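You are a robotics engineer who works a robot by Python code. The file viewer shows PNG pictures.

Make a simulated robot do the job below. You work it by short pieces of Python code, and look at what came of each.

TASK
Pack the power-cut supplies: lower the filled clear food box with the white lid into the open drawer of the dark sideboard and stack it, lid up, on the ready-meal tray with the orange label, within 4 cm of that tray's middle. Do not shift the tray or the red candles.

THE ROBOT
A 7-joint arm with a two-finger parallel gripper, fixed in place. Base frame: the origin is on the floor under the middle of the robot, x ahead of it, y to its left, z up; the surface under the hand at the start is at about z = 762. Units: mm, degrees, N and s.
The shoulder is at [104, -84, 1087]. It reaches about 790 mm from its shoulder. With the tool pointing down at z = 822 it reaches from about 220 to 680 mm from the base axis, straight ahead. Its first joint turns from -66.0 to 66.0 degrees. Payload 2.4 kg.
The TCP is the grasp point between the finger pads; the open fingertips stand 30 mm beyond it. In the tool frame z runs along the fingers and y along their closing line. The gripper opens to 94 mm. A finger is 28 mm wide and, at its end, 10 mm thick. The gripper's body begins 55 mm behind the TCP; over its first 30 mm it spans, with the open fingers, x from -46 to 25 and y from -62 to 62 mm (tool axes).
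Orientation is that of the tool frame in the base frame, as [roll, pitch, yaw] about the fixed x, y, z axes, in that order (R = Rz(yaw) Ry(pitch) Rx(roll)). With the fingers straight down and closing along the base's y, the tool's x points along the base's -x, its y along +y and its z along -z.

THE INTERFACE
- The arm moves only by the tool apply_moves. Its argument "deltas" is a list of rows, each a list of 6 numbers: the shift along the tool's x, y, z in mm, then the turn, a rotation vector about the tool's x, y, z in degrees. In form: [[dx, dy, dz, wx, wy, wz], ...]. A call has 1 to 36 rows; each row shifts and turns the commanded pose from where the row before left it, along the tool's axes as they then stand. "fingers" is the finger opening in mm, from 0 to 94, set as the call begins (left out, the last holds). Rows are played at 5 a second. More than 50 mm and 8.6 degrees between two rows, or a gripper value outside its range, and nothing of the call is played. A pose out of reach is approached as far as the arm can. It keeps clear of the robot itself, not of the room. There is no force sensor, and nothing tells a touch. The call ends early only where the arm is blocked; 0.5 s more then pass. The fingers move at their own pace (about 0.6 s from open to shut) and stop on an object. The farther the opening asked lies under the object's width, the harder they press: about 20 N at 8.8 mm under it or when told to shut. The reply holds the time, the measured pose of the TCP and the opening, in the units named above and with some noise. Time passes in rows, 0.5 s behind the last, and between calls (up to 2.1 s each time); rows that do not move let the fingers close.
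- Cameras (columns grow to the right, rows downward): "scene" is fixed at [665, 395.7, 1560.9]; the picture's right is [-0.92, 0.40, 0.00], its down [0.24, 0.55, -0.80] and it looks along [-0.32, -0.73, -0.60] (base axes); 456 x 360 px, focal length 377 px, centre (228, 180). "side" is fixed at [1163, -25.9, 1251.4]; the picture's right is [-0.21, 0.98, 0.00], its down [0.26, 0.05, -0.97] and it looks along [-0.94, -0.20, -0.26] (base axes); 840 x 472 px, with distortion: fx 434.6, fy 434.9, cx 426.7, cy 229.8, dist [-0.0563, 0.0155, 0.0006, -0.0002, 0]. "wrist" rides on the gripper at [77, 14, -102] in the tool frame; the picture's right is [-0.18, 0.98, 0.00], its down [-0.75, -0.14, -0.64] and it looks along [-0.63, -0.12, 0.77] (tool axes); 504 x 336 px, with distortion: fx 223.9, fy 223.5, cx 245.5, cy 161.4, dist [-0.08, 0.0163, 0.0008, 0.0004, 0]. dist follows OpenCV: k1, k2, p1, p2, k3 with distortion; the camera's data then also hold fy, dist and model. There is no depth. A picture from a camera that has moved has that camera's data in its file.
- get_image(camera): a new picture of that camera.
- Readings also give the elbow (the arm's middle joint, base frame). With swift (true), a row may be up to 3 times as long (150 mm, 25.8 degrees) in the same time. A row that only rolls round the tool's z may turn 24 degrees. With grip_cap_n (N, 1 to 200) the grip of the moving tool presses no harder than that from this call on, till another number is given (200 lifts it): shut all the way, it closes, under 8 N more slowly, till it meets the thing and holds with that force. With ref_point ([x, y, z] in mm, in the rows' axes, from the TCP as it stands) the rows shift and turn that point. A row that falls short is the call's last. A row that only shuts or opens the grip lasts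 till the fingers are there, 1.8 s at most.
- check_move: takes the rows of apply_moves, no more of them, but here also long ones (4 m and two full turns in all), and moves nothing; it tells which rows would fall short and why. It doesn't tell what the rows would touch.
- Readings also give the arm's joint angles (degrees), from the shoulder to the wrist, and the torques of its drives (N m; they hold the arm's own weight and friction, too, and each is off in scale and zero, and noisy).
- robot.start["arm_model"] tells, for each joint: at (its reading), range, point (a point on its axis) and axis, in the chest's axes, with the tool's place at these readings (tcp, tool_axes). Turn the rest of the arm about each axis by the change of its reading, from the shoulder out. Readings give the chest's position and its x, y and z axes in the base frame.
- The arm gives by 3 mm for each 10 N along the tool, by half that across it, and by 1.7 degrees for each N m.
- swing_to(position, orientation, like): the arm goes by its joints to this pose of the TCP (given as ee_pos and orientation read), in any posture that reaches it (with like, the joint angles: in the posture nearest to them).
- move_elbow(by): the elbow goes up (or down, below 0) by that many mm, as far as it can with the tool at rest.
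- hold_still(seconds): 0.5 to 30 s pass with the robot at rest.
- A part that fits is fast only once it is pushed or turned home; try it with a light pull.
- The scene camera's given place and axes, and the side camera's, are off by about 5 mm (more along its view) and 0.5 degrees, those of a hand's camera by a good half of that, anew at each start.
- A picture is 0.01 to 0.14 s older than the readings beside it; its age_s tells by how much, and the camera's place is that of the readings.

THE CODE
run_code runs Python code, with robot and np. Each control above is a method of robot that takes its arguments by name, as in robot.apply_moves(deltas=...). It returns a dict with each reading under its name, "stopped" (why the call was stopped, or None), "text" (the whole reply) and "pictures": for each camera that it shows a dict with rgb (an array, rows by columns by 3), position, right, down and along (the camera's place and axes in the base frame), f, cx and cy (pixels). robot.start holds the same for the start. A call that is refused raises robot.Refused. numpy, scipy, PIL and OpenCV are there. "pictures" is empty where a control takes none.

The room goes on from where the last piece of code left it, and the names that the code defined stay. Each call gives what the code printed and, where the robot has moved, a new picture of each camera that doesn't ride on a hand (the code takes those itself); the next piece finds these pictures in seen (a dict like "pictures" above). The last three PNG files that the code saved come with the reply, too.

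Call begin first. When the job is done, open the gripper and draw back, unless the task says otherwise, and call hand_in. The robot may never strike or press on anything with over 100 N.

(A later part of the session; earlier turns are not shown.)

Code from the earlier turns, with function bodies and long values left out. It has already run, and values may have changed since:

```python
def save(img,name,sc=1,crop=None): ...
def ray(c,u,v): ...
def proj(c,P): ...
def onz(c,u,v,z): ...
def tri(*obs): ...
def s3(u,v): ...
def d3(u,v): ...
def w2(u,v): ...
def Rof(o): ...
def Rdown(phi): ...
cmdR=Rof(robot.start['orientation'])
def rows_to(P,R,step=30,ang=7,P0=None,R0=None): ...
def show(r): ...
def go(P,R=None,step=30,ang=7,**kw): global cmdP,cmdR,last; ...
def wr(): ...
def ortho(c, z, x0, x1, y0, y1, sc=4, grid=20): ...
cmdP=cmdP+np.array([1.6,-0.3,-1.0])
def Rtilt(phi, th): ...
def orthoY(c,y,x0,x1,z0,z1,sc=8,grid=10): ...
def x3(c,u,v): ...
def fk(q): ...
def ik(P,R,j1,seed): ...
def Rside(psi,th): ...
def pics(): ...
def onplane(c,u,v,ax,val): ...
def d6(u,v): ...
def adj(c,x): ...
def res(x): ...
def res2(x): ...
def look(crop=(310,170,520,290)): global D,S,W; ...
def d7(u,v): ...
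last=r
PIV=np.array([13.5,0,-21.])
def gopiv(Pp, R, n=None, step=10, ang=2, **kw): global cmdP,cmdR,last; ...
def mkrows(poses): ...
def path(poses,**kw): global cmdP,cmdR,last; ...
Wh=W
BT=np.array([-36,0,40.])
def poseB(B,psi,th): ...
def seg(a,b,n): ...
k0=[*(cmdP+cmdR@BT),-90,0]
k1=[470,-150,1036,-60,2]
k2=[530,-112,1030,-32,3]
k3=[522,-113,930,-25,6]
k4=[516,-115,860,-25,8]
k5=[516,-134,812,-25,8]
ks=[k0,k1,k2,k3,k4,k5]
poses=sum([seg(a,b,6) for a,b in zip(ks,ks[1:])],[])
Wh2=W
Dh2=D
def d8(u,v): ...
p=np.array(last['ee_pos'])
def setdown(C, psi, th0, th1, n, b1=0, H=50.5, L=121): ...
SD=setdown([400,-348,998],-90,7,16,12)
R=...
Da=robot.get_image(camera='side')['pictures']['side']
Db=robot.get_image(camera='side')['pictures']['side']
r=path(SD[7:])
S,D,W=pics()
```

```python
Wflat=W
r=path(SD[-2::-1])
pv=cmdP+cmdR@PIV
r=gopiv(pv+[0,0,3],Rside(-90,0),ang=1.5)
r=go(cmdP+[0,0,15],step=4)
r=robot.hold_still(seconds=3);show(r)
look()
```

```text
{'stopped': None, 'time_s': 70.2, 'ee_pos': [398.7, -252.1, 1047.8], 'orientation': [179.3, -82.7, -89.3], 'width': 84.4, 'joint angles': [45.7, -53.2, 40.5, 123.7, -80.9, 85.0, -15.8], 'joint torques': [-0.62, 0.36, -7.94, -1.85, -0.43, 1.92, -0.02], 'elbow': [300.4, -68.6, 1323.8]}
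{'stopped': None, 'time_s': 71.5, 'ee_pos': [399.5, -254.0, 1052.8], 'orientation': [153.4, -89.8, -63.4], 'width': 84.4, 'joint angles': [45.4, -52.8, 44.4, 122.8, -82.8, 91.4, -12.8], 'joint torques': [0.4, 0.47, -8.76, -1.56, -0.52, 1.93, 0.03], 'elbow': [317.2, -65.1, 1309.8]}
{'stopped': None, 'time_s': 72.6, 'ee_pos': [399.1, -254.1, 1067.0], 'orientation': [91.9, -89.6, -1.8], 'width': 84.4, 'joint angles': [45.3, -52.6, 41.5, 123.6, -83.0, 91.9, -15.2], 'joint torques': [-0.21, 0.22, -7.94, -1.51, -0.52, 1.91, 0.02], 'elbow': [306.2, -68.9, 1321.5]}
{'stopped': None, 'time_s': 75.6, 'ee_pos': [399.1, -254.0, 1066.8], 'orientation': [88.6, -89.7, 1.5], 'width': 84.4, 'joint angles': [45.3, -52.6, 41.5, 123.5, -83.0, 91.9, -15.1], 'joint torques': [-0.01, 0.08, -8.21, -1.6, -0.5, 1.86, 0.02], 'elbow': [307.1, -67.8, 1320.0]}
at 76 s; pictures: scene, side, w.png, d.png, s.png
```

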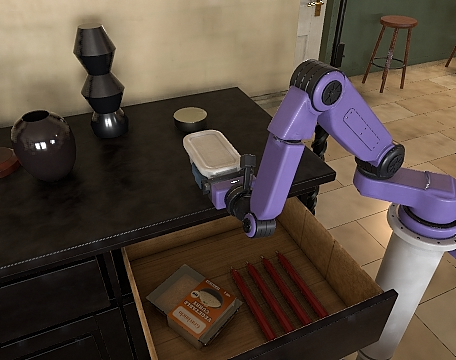

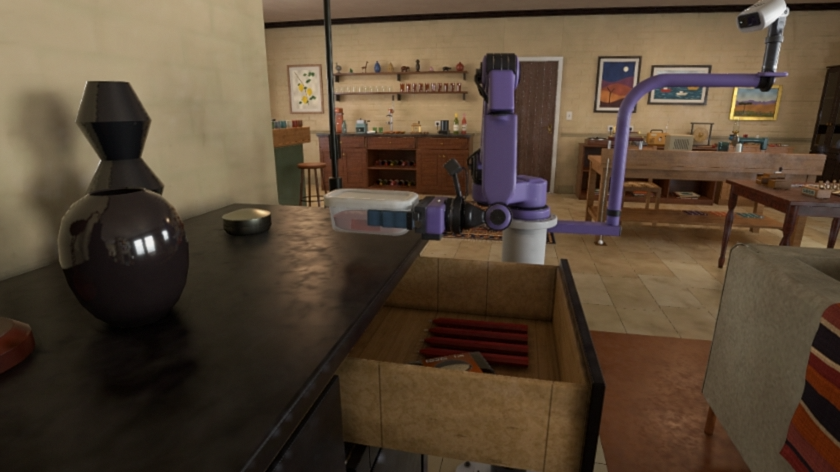

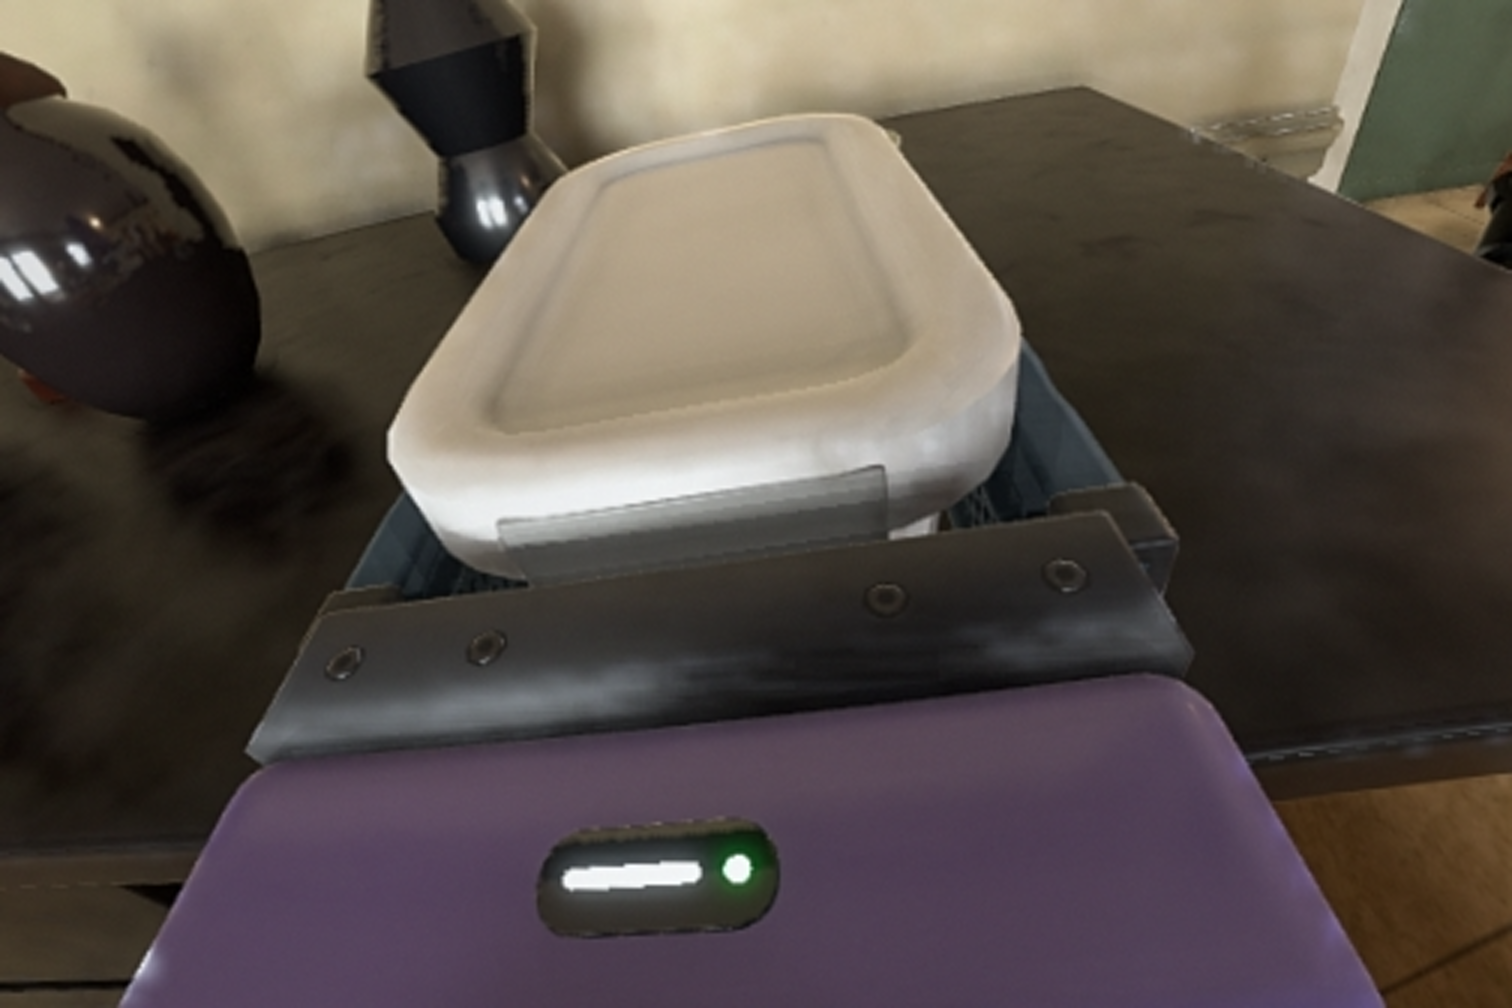

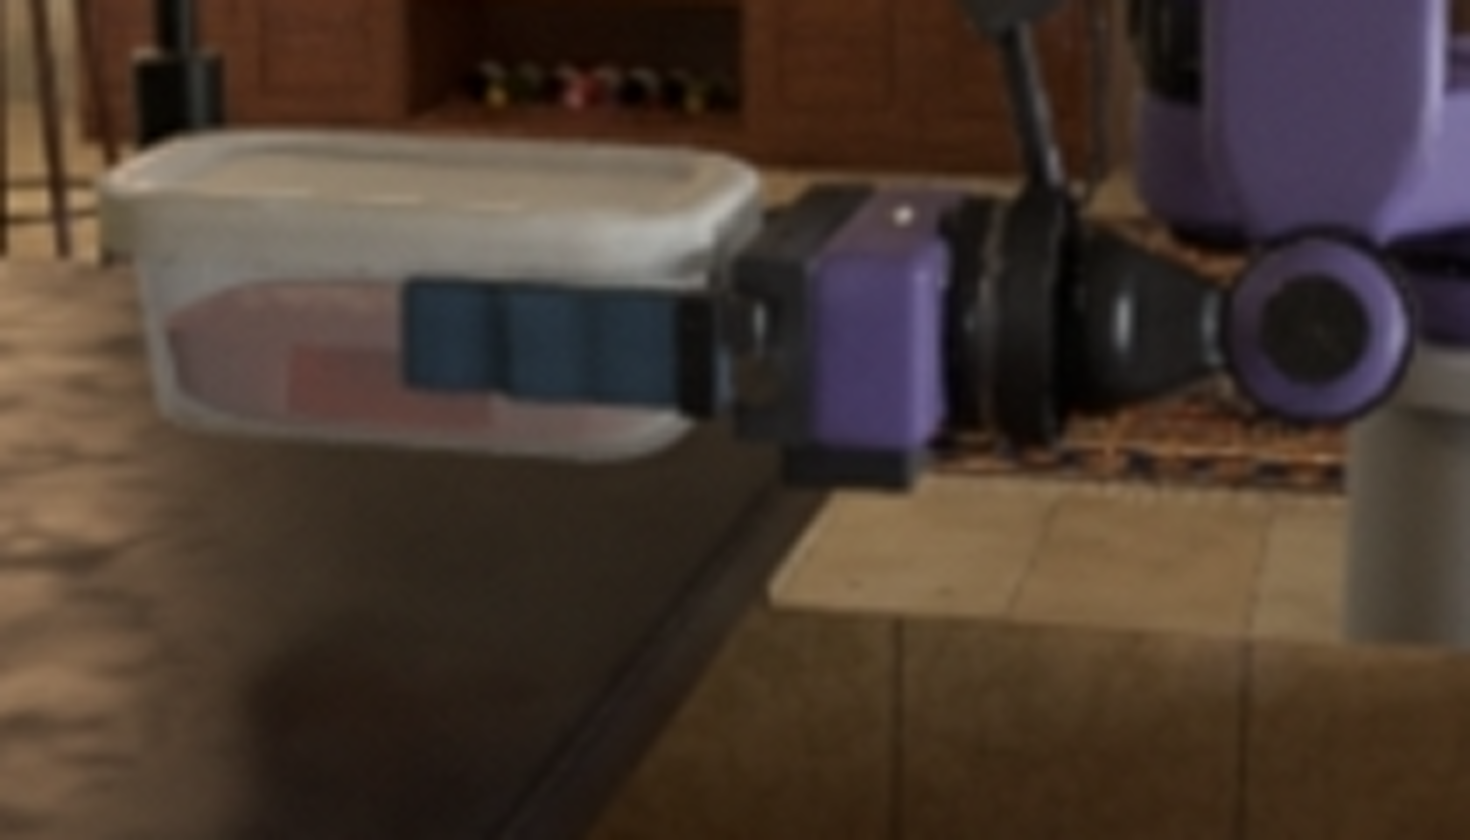

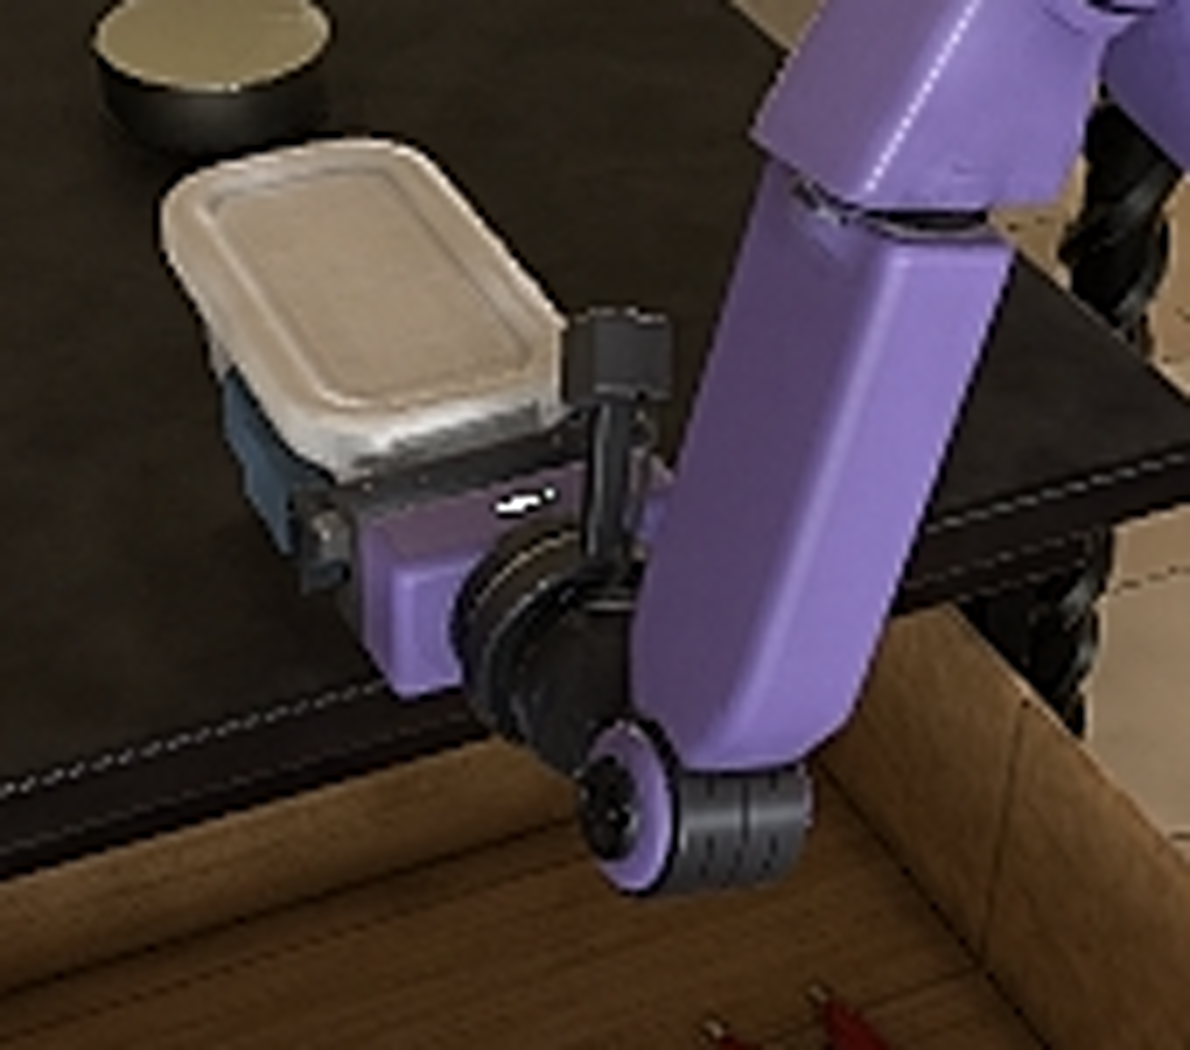

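```python
k0=[*(cmdP+cmdR@BT),-90,0]
k1=[470,-150,1036,-60,0];k2=[530,-112,1030,-30,1]
r=path(seg(k0,k1,24))
r=path(seg(k1,k2,18))
def look2():
    global S,D,W
    S,D,W=pics()
    save(W['rgb'],'w.png',3);save(D['rgb'],'d.png',4,(350,130,630,420));save(S['rgb'],'s.png',5,(110,130,410,360))
look2()
```

```text
{'stopped': None, 'time_s': 80.8, 'ee_pos': [450.1, -113.0, 1072.6], 'orientation': [170.9, -89.9, -51.1], 'width': 84.4, 'joint angles': [37.0, -66.5, 38.5, 130.1, -90.3, 89.8, -11.4], 'joint torques': [-0.14, -0.07, -7.63, -1.3, -0.45, 1.98, 0.06], 'elbow': [279.9, 21.5, 1334.0]}
{'stopped': None, 'time_s': 84.7, 'ee_pos': [495.2, -92.7, 1066.5], 'orientation': [-174.6, -88.9, -35.7], 'width': 84.4, 'joint angles': [44.9, -69.0, 37.5, 136.7, -125.5, 85.6, -4.6], 'joint torques': [-0.1, 0.3, -8.66, -2.38, -0.11, 1.86, -0.01], 'elbow': [276.6, -12.2, 1335.4]}
at 85 s; pictures: scene, side, w.png, d.png, s.png
```

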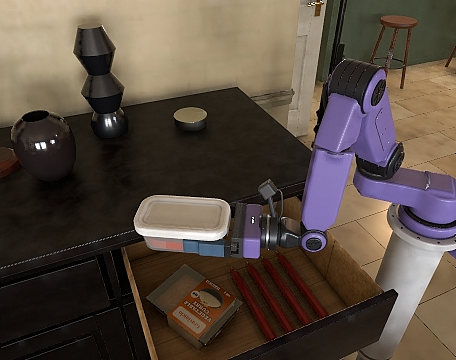

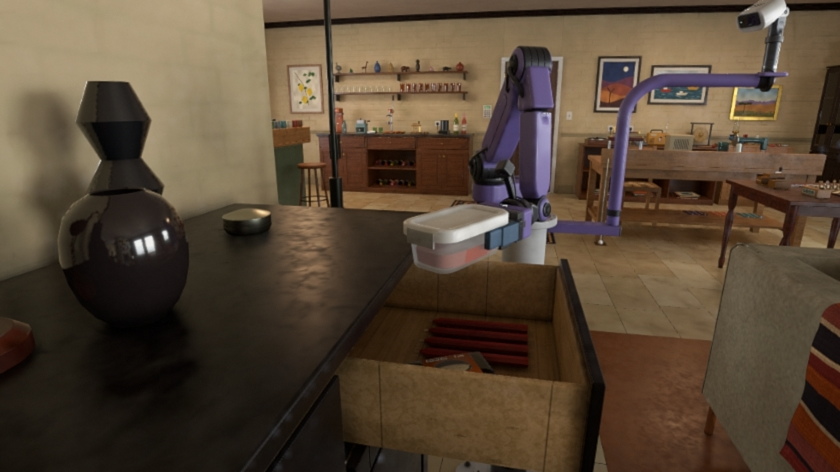

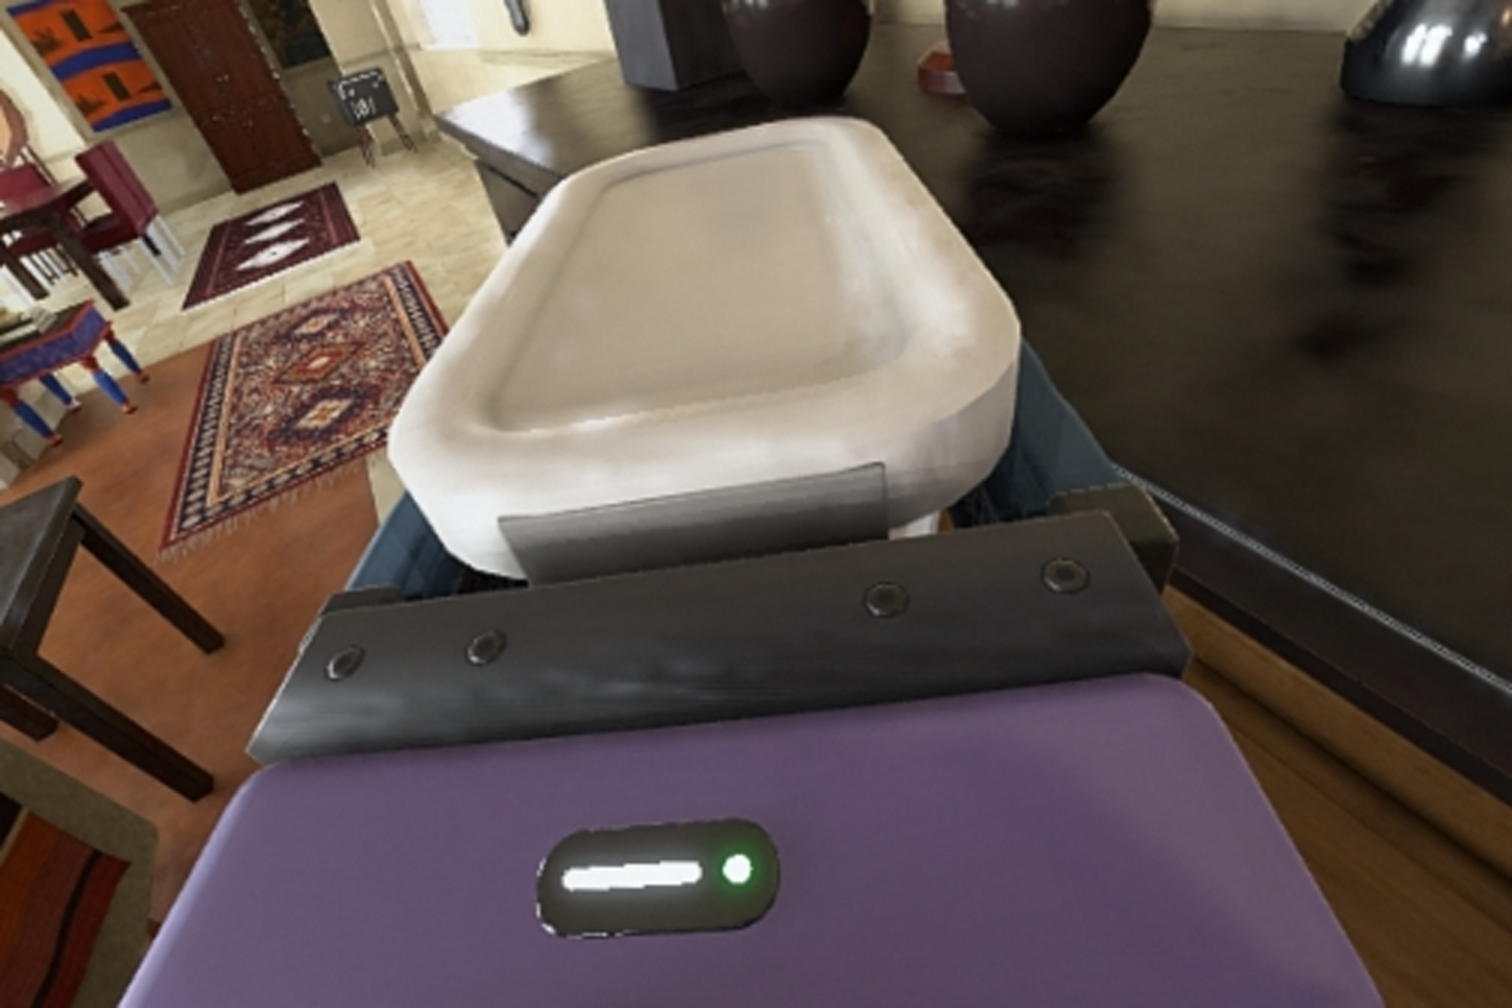

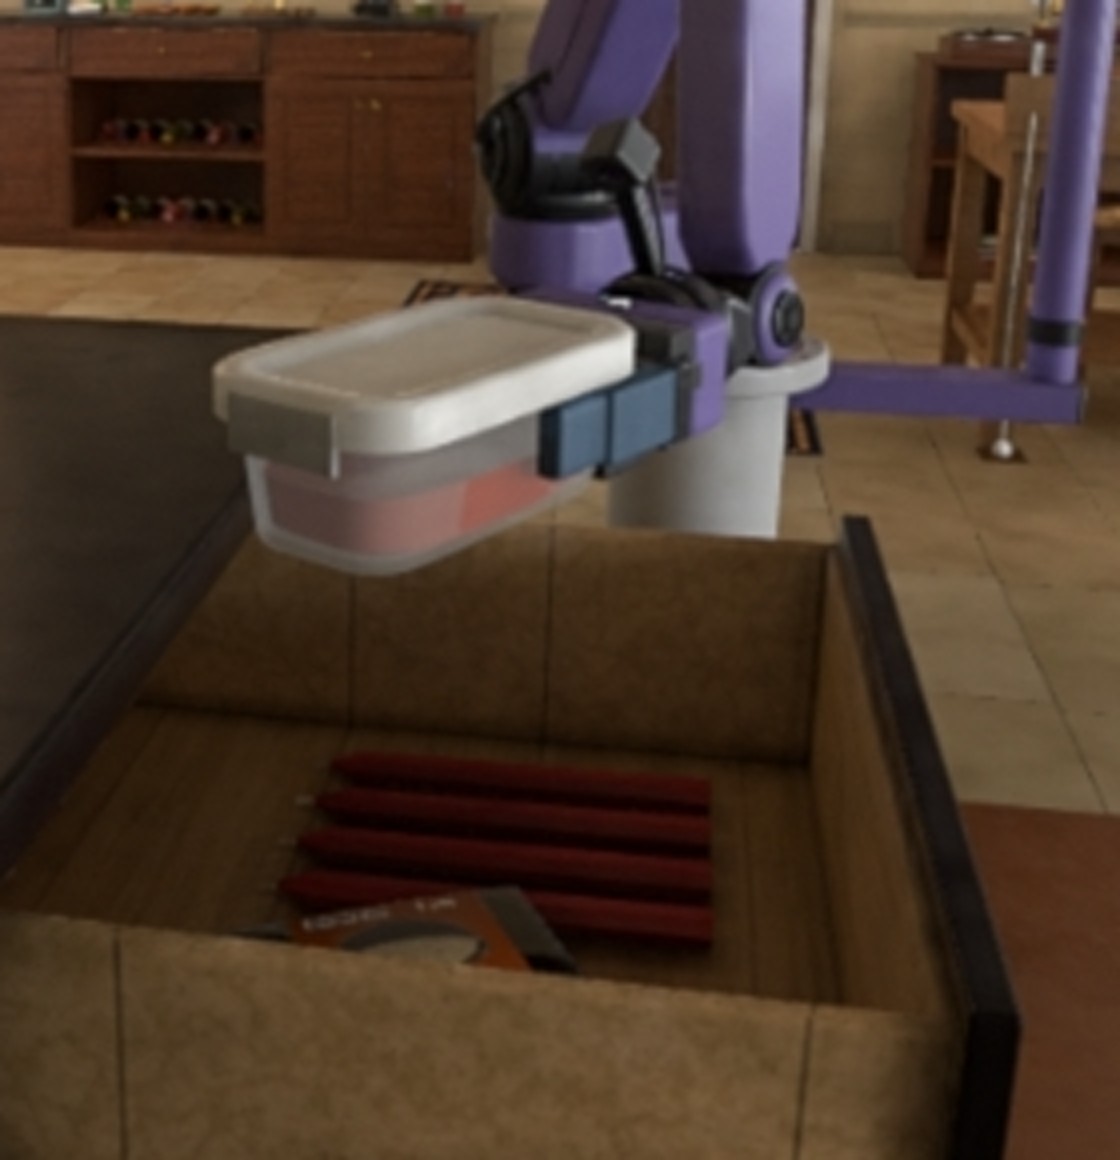

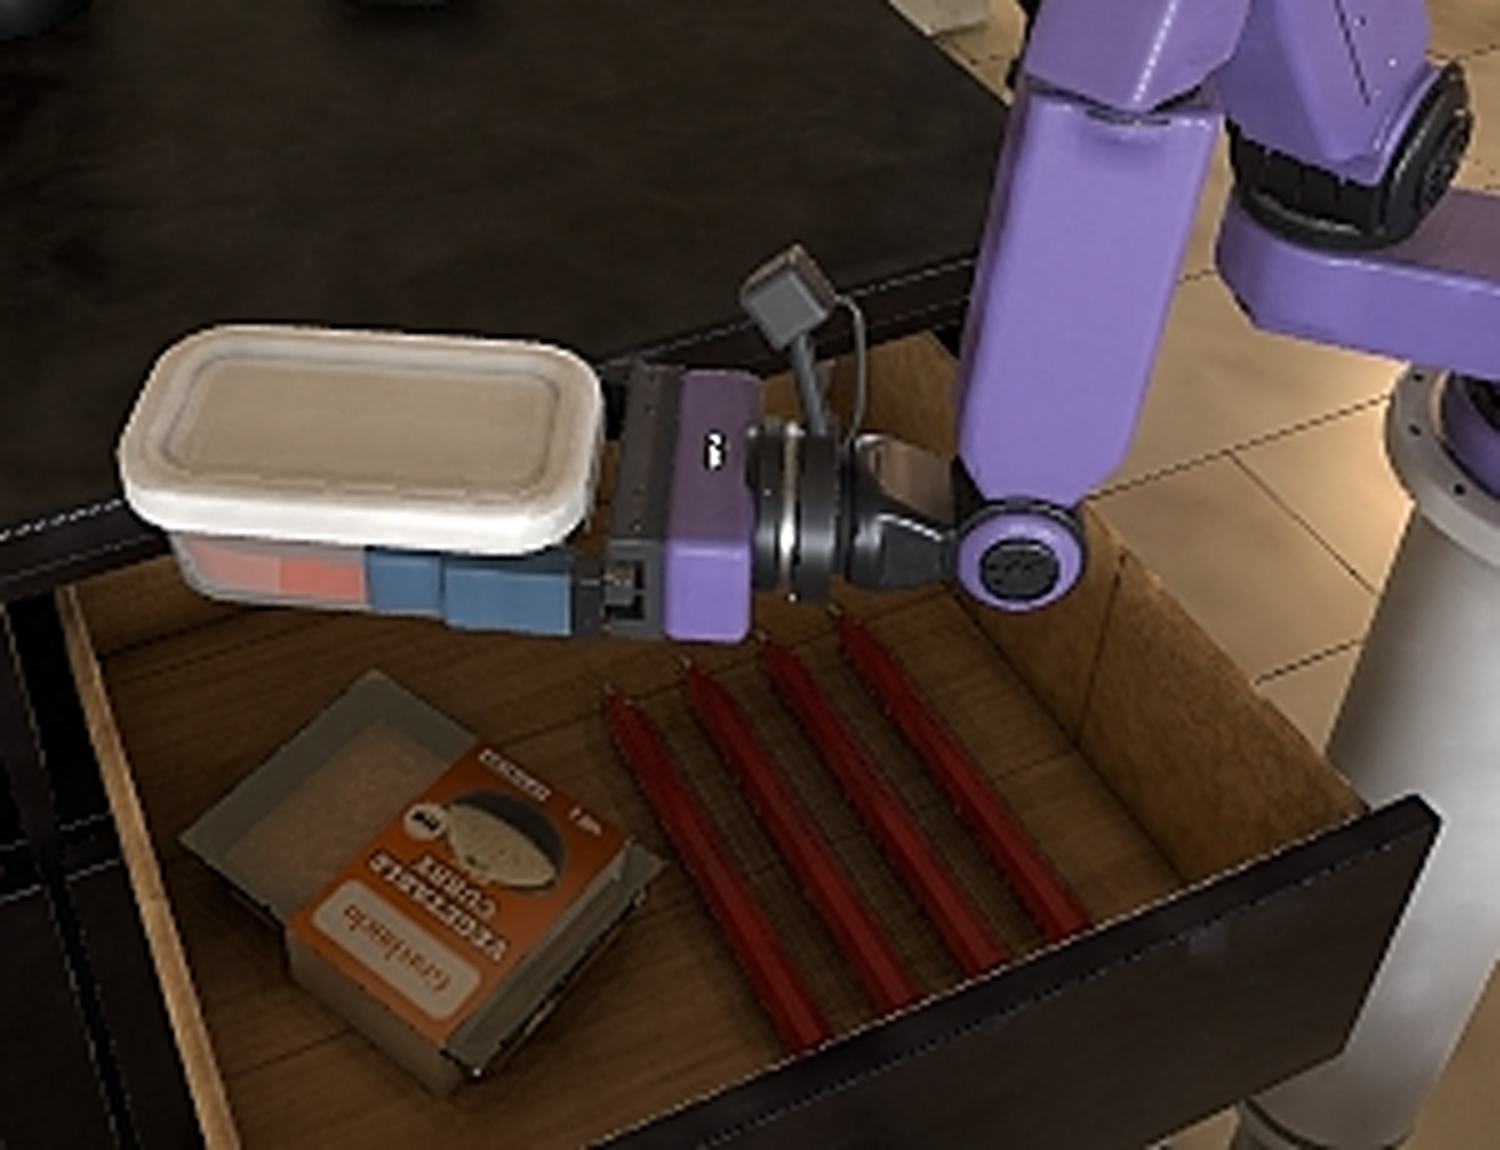

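```python
k3=[518,-115,915,-25,4]
r=path(seg(k2,k3,16))
print(fk(r['joint angles'])[2][5])
look2()
```

```text
{'stopped': None, 'time_s': 88.4, 'ee_pos': [484.3, -97.6, 953.5], 'orientation': [-179.9, -85.9, -25.3], 'width': 84.4, 'joint angles': [49.7, -71.6, 61.6, 131.1, -132.9, 94.6, 9.3], 'joint torques': [0.11, 0.28, -8.81, -1.03, 0.22, 1.93, 0.03], 'elbow': [336.6, -2.3, 1234.1]}
[305.23016984 -14.01841386 966.79802385]
at 88 s; pictures: scene, side, w.png, d.png, s.png
```

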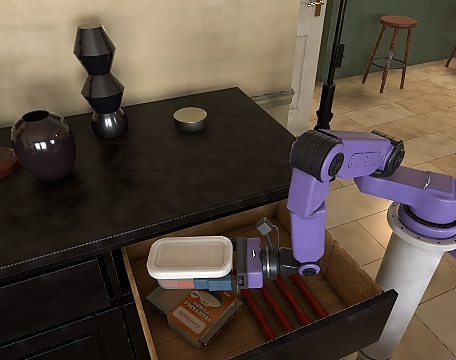

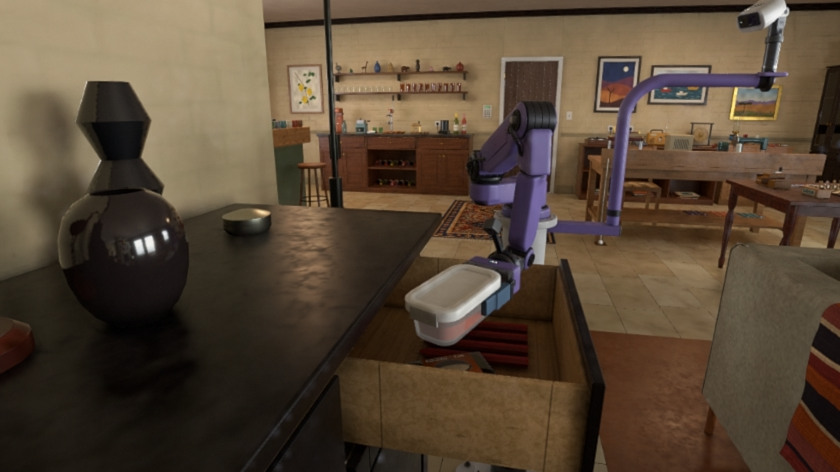

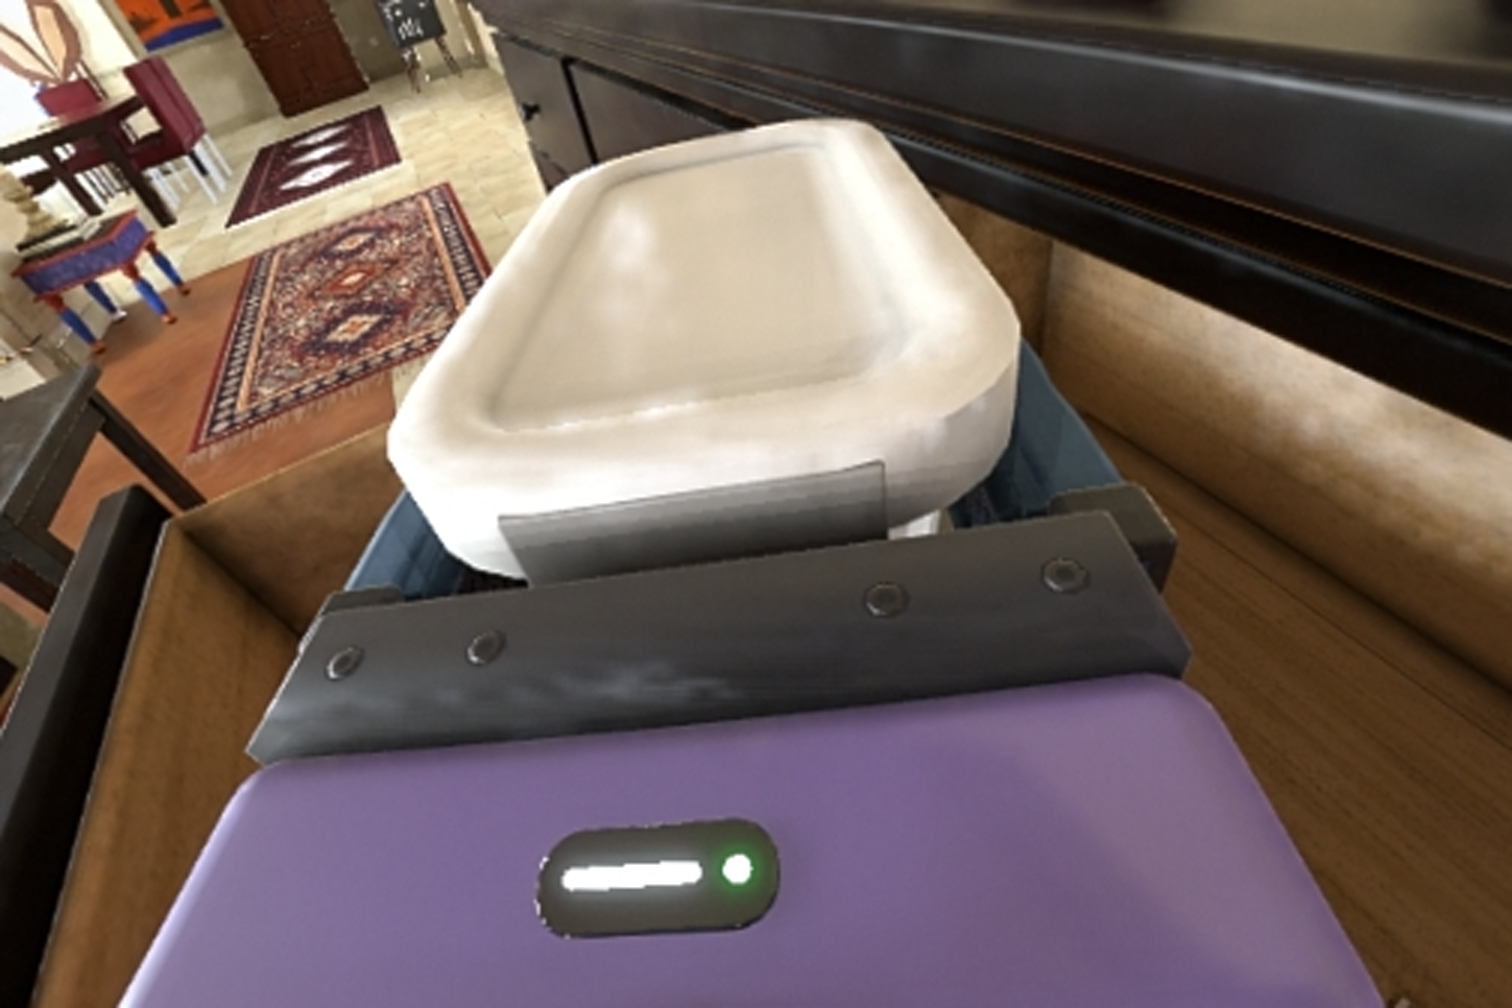

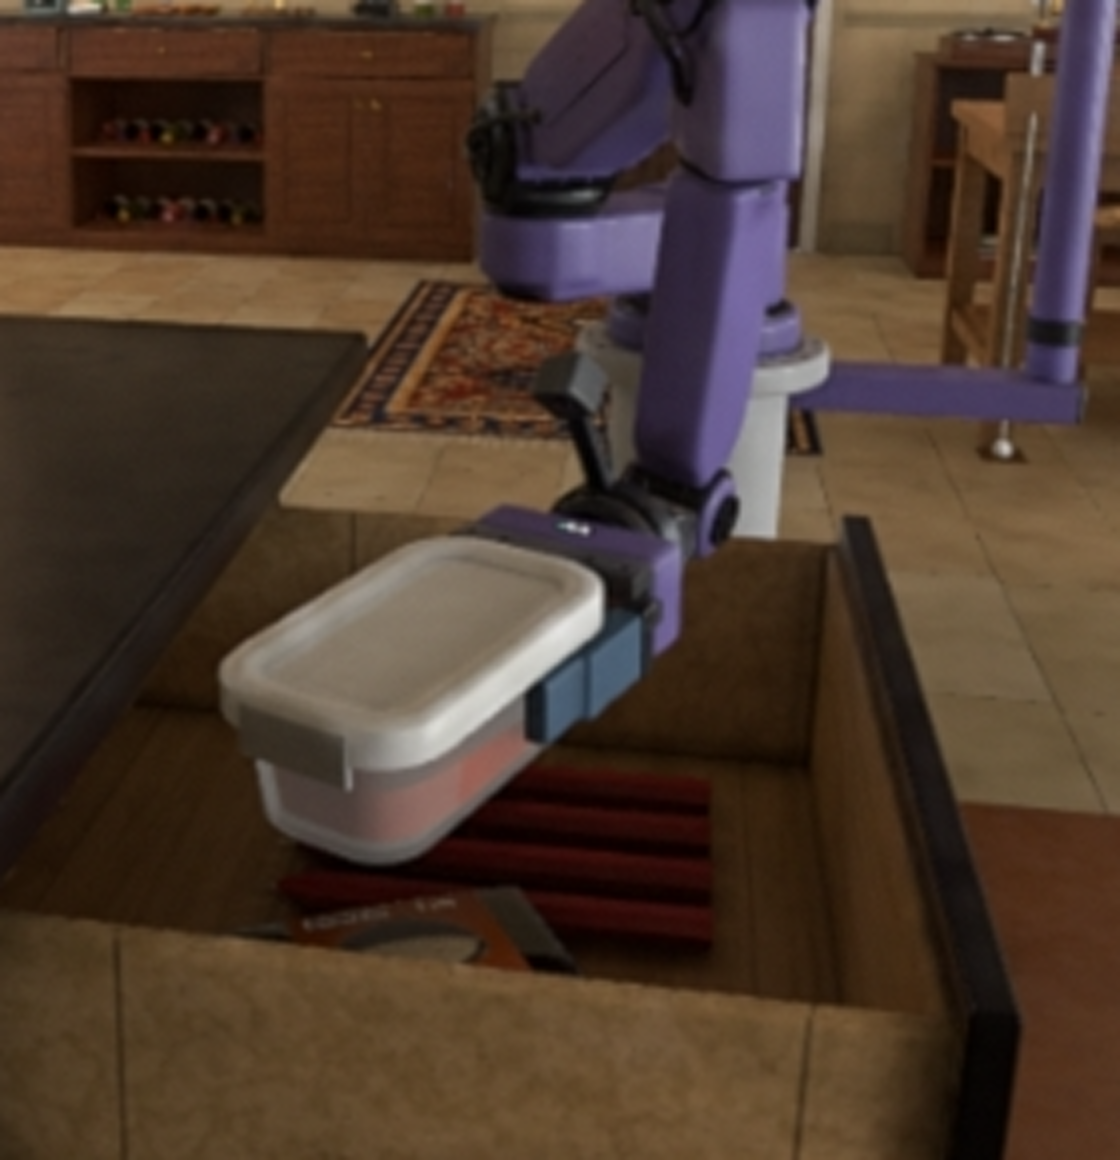

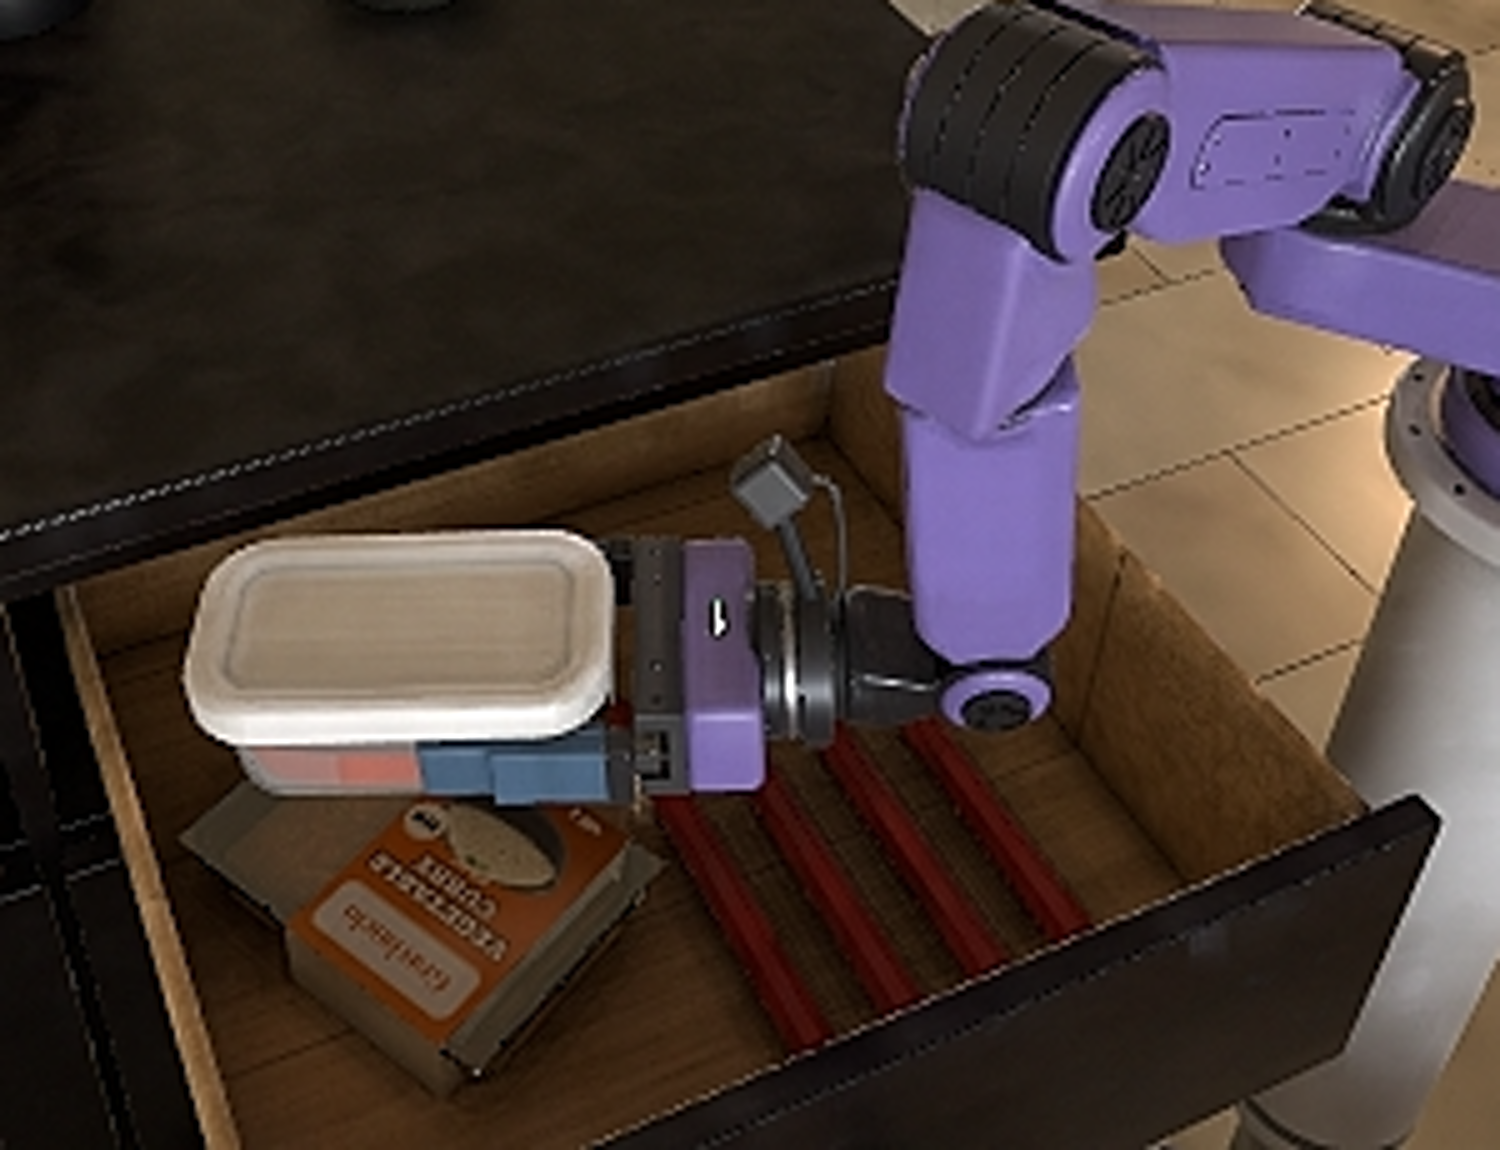

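```python
dv=np.array([np.cos(np.radians(-25)),np.sin(np.radians(-25)),0])
TC=np.array([515.5,-134,800.])
SD=setdown(TC+60*dv,-25,7,16,12)
Bs=SD[0][0]+SD[0][1]@BT;print(Bs)
k4=[Bs[0],-122,860,-25,6];k5=[Bs[0],Bs[1],Bs[2]+14,-25,7]
r=path(seg(k3,k4,9)+seg(k4,k5,9))
print(fk(r['joint angles'])[2][5])
look2();Wair=W
```

```text
[ 516.01577998 -134.24051216  808.30470676]
{'stopped': None, 'time_s': 92.3, 'ee_pos': [482.4, -118.3, 862.3], 'orientation': [-179.9, -82.8, -25.2], 'width': 84.4, 'joint angles': [50.9, -68.3, 78.8, 119.6, -137.5, 96.5, 12.4], 'joint torques': [0.14, 0.26, -9.46, -0.58, 0.38, 1.9, -0.02], 'elbow': [361.9, -14.6, 1148.5]}
[305.09678285 -34.54363513 886.79693351]
at 92 s; pictures: scene, side, w.png, d.png, s.png
```

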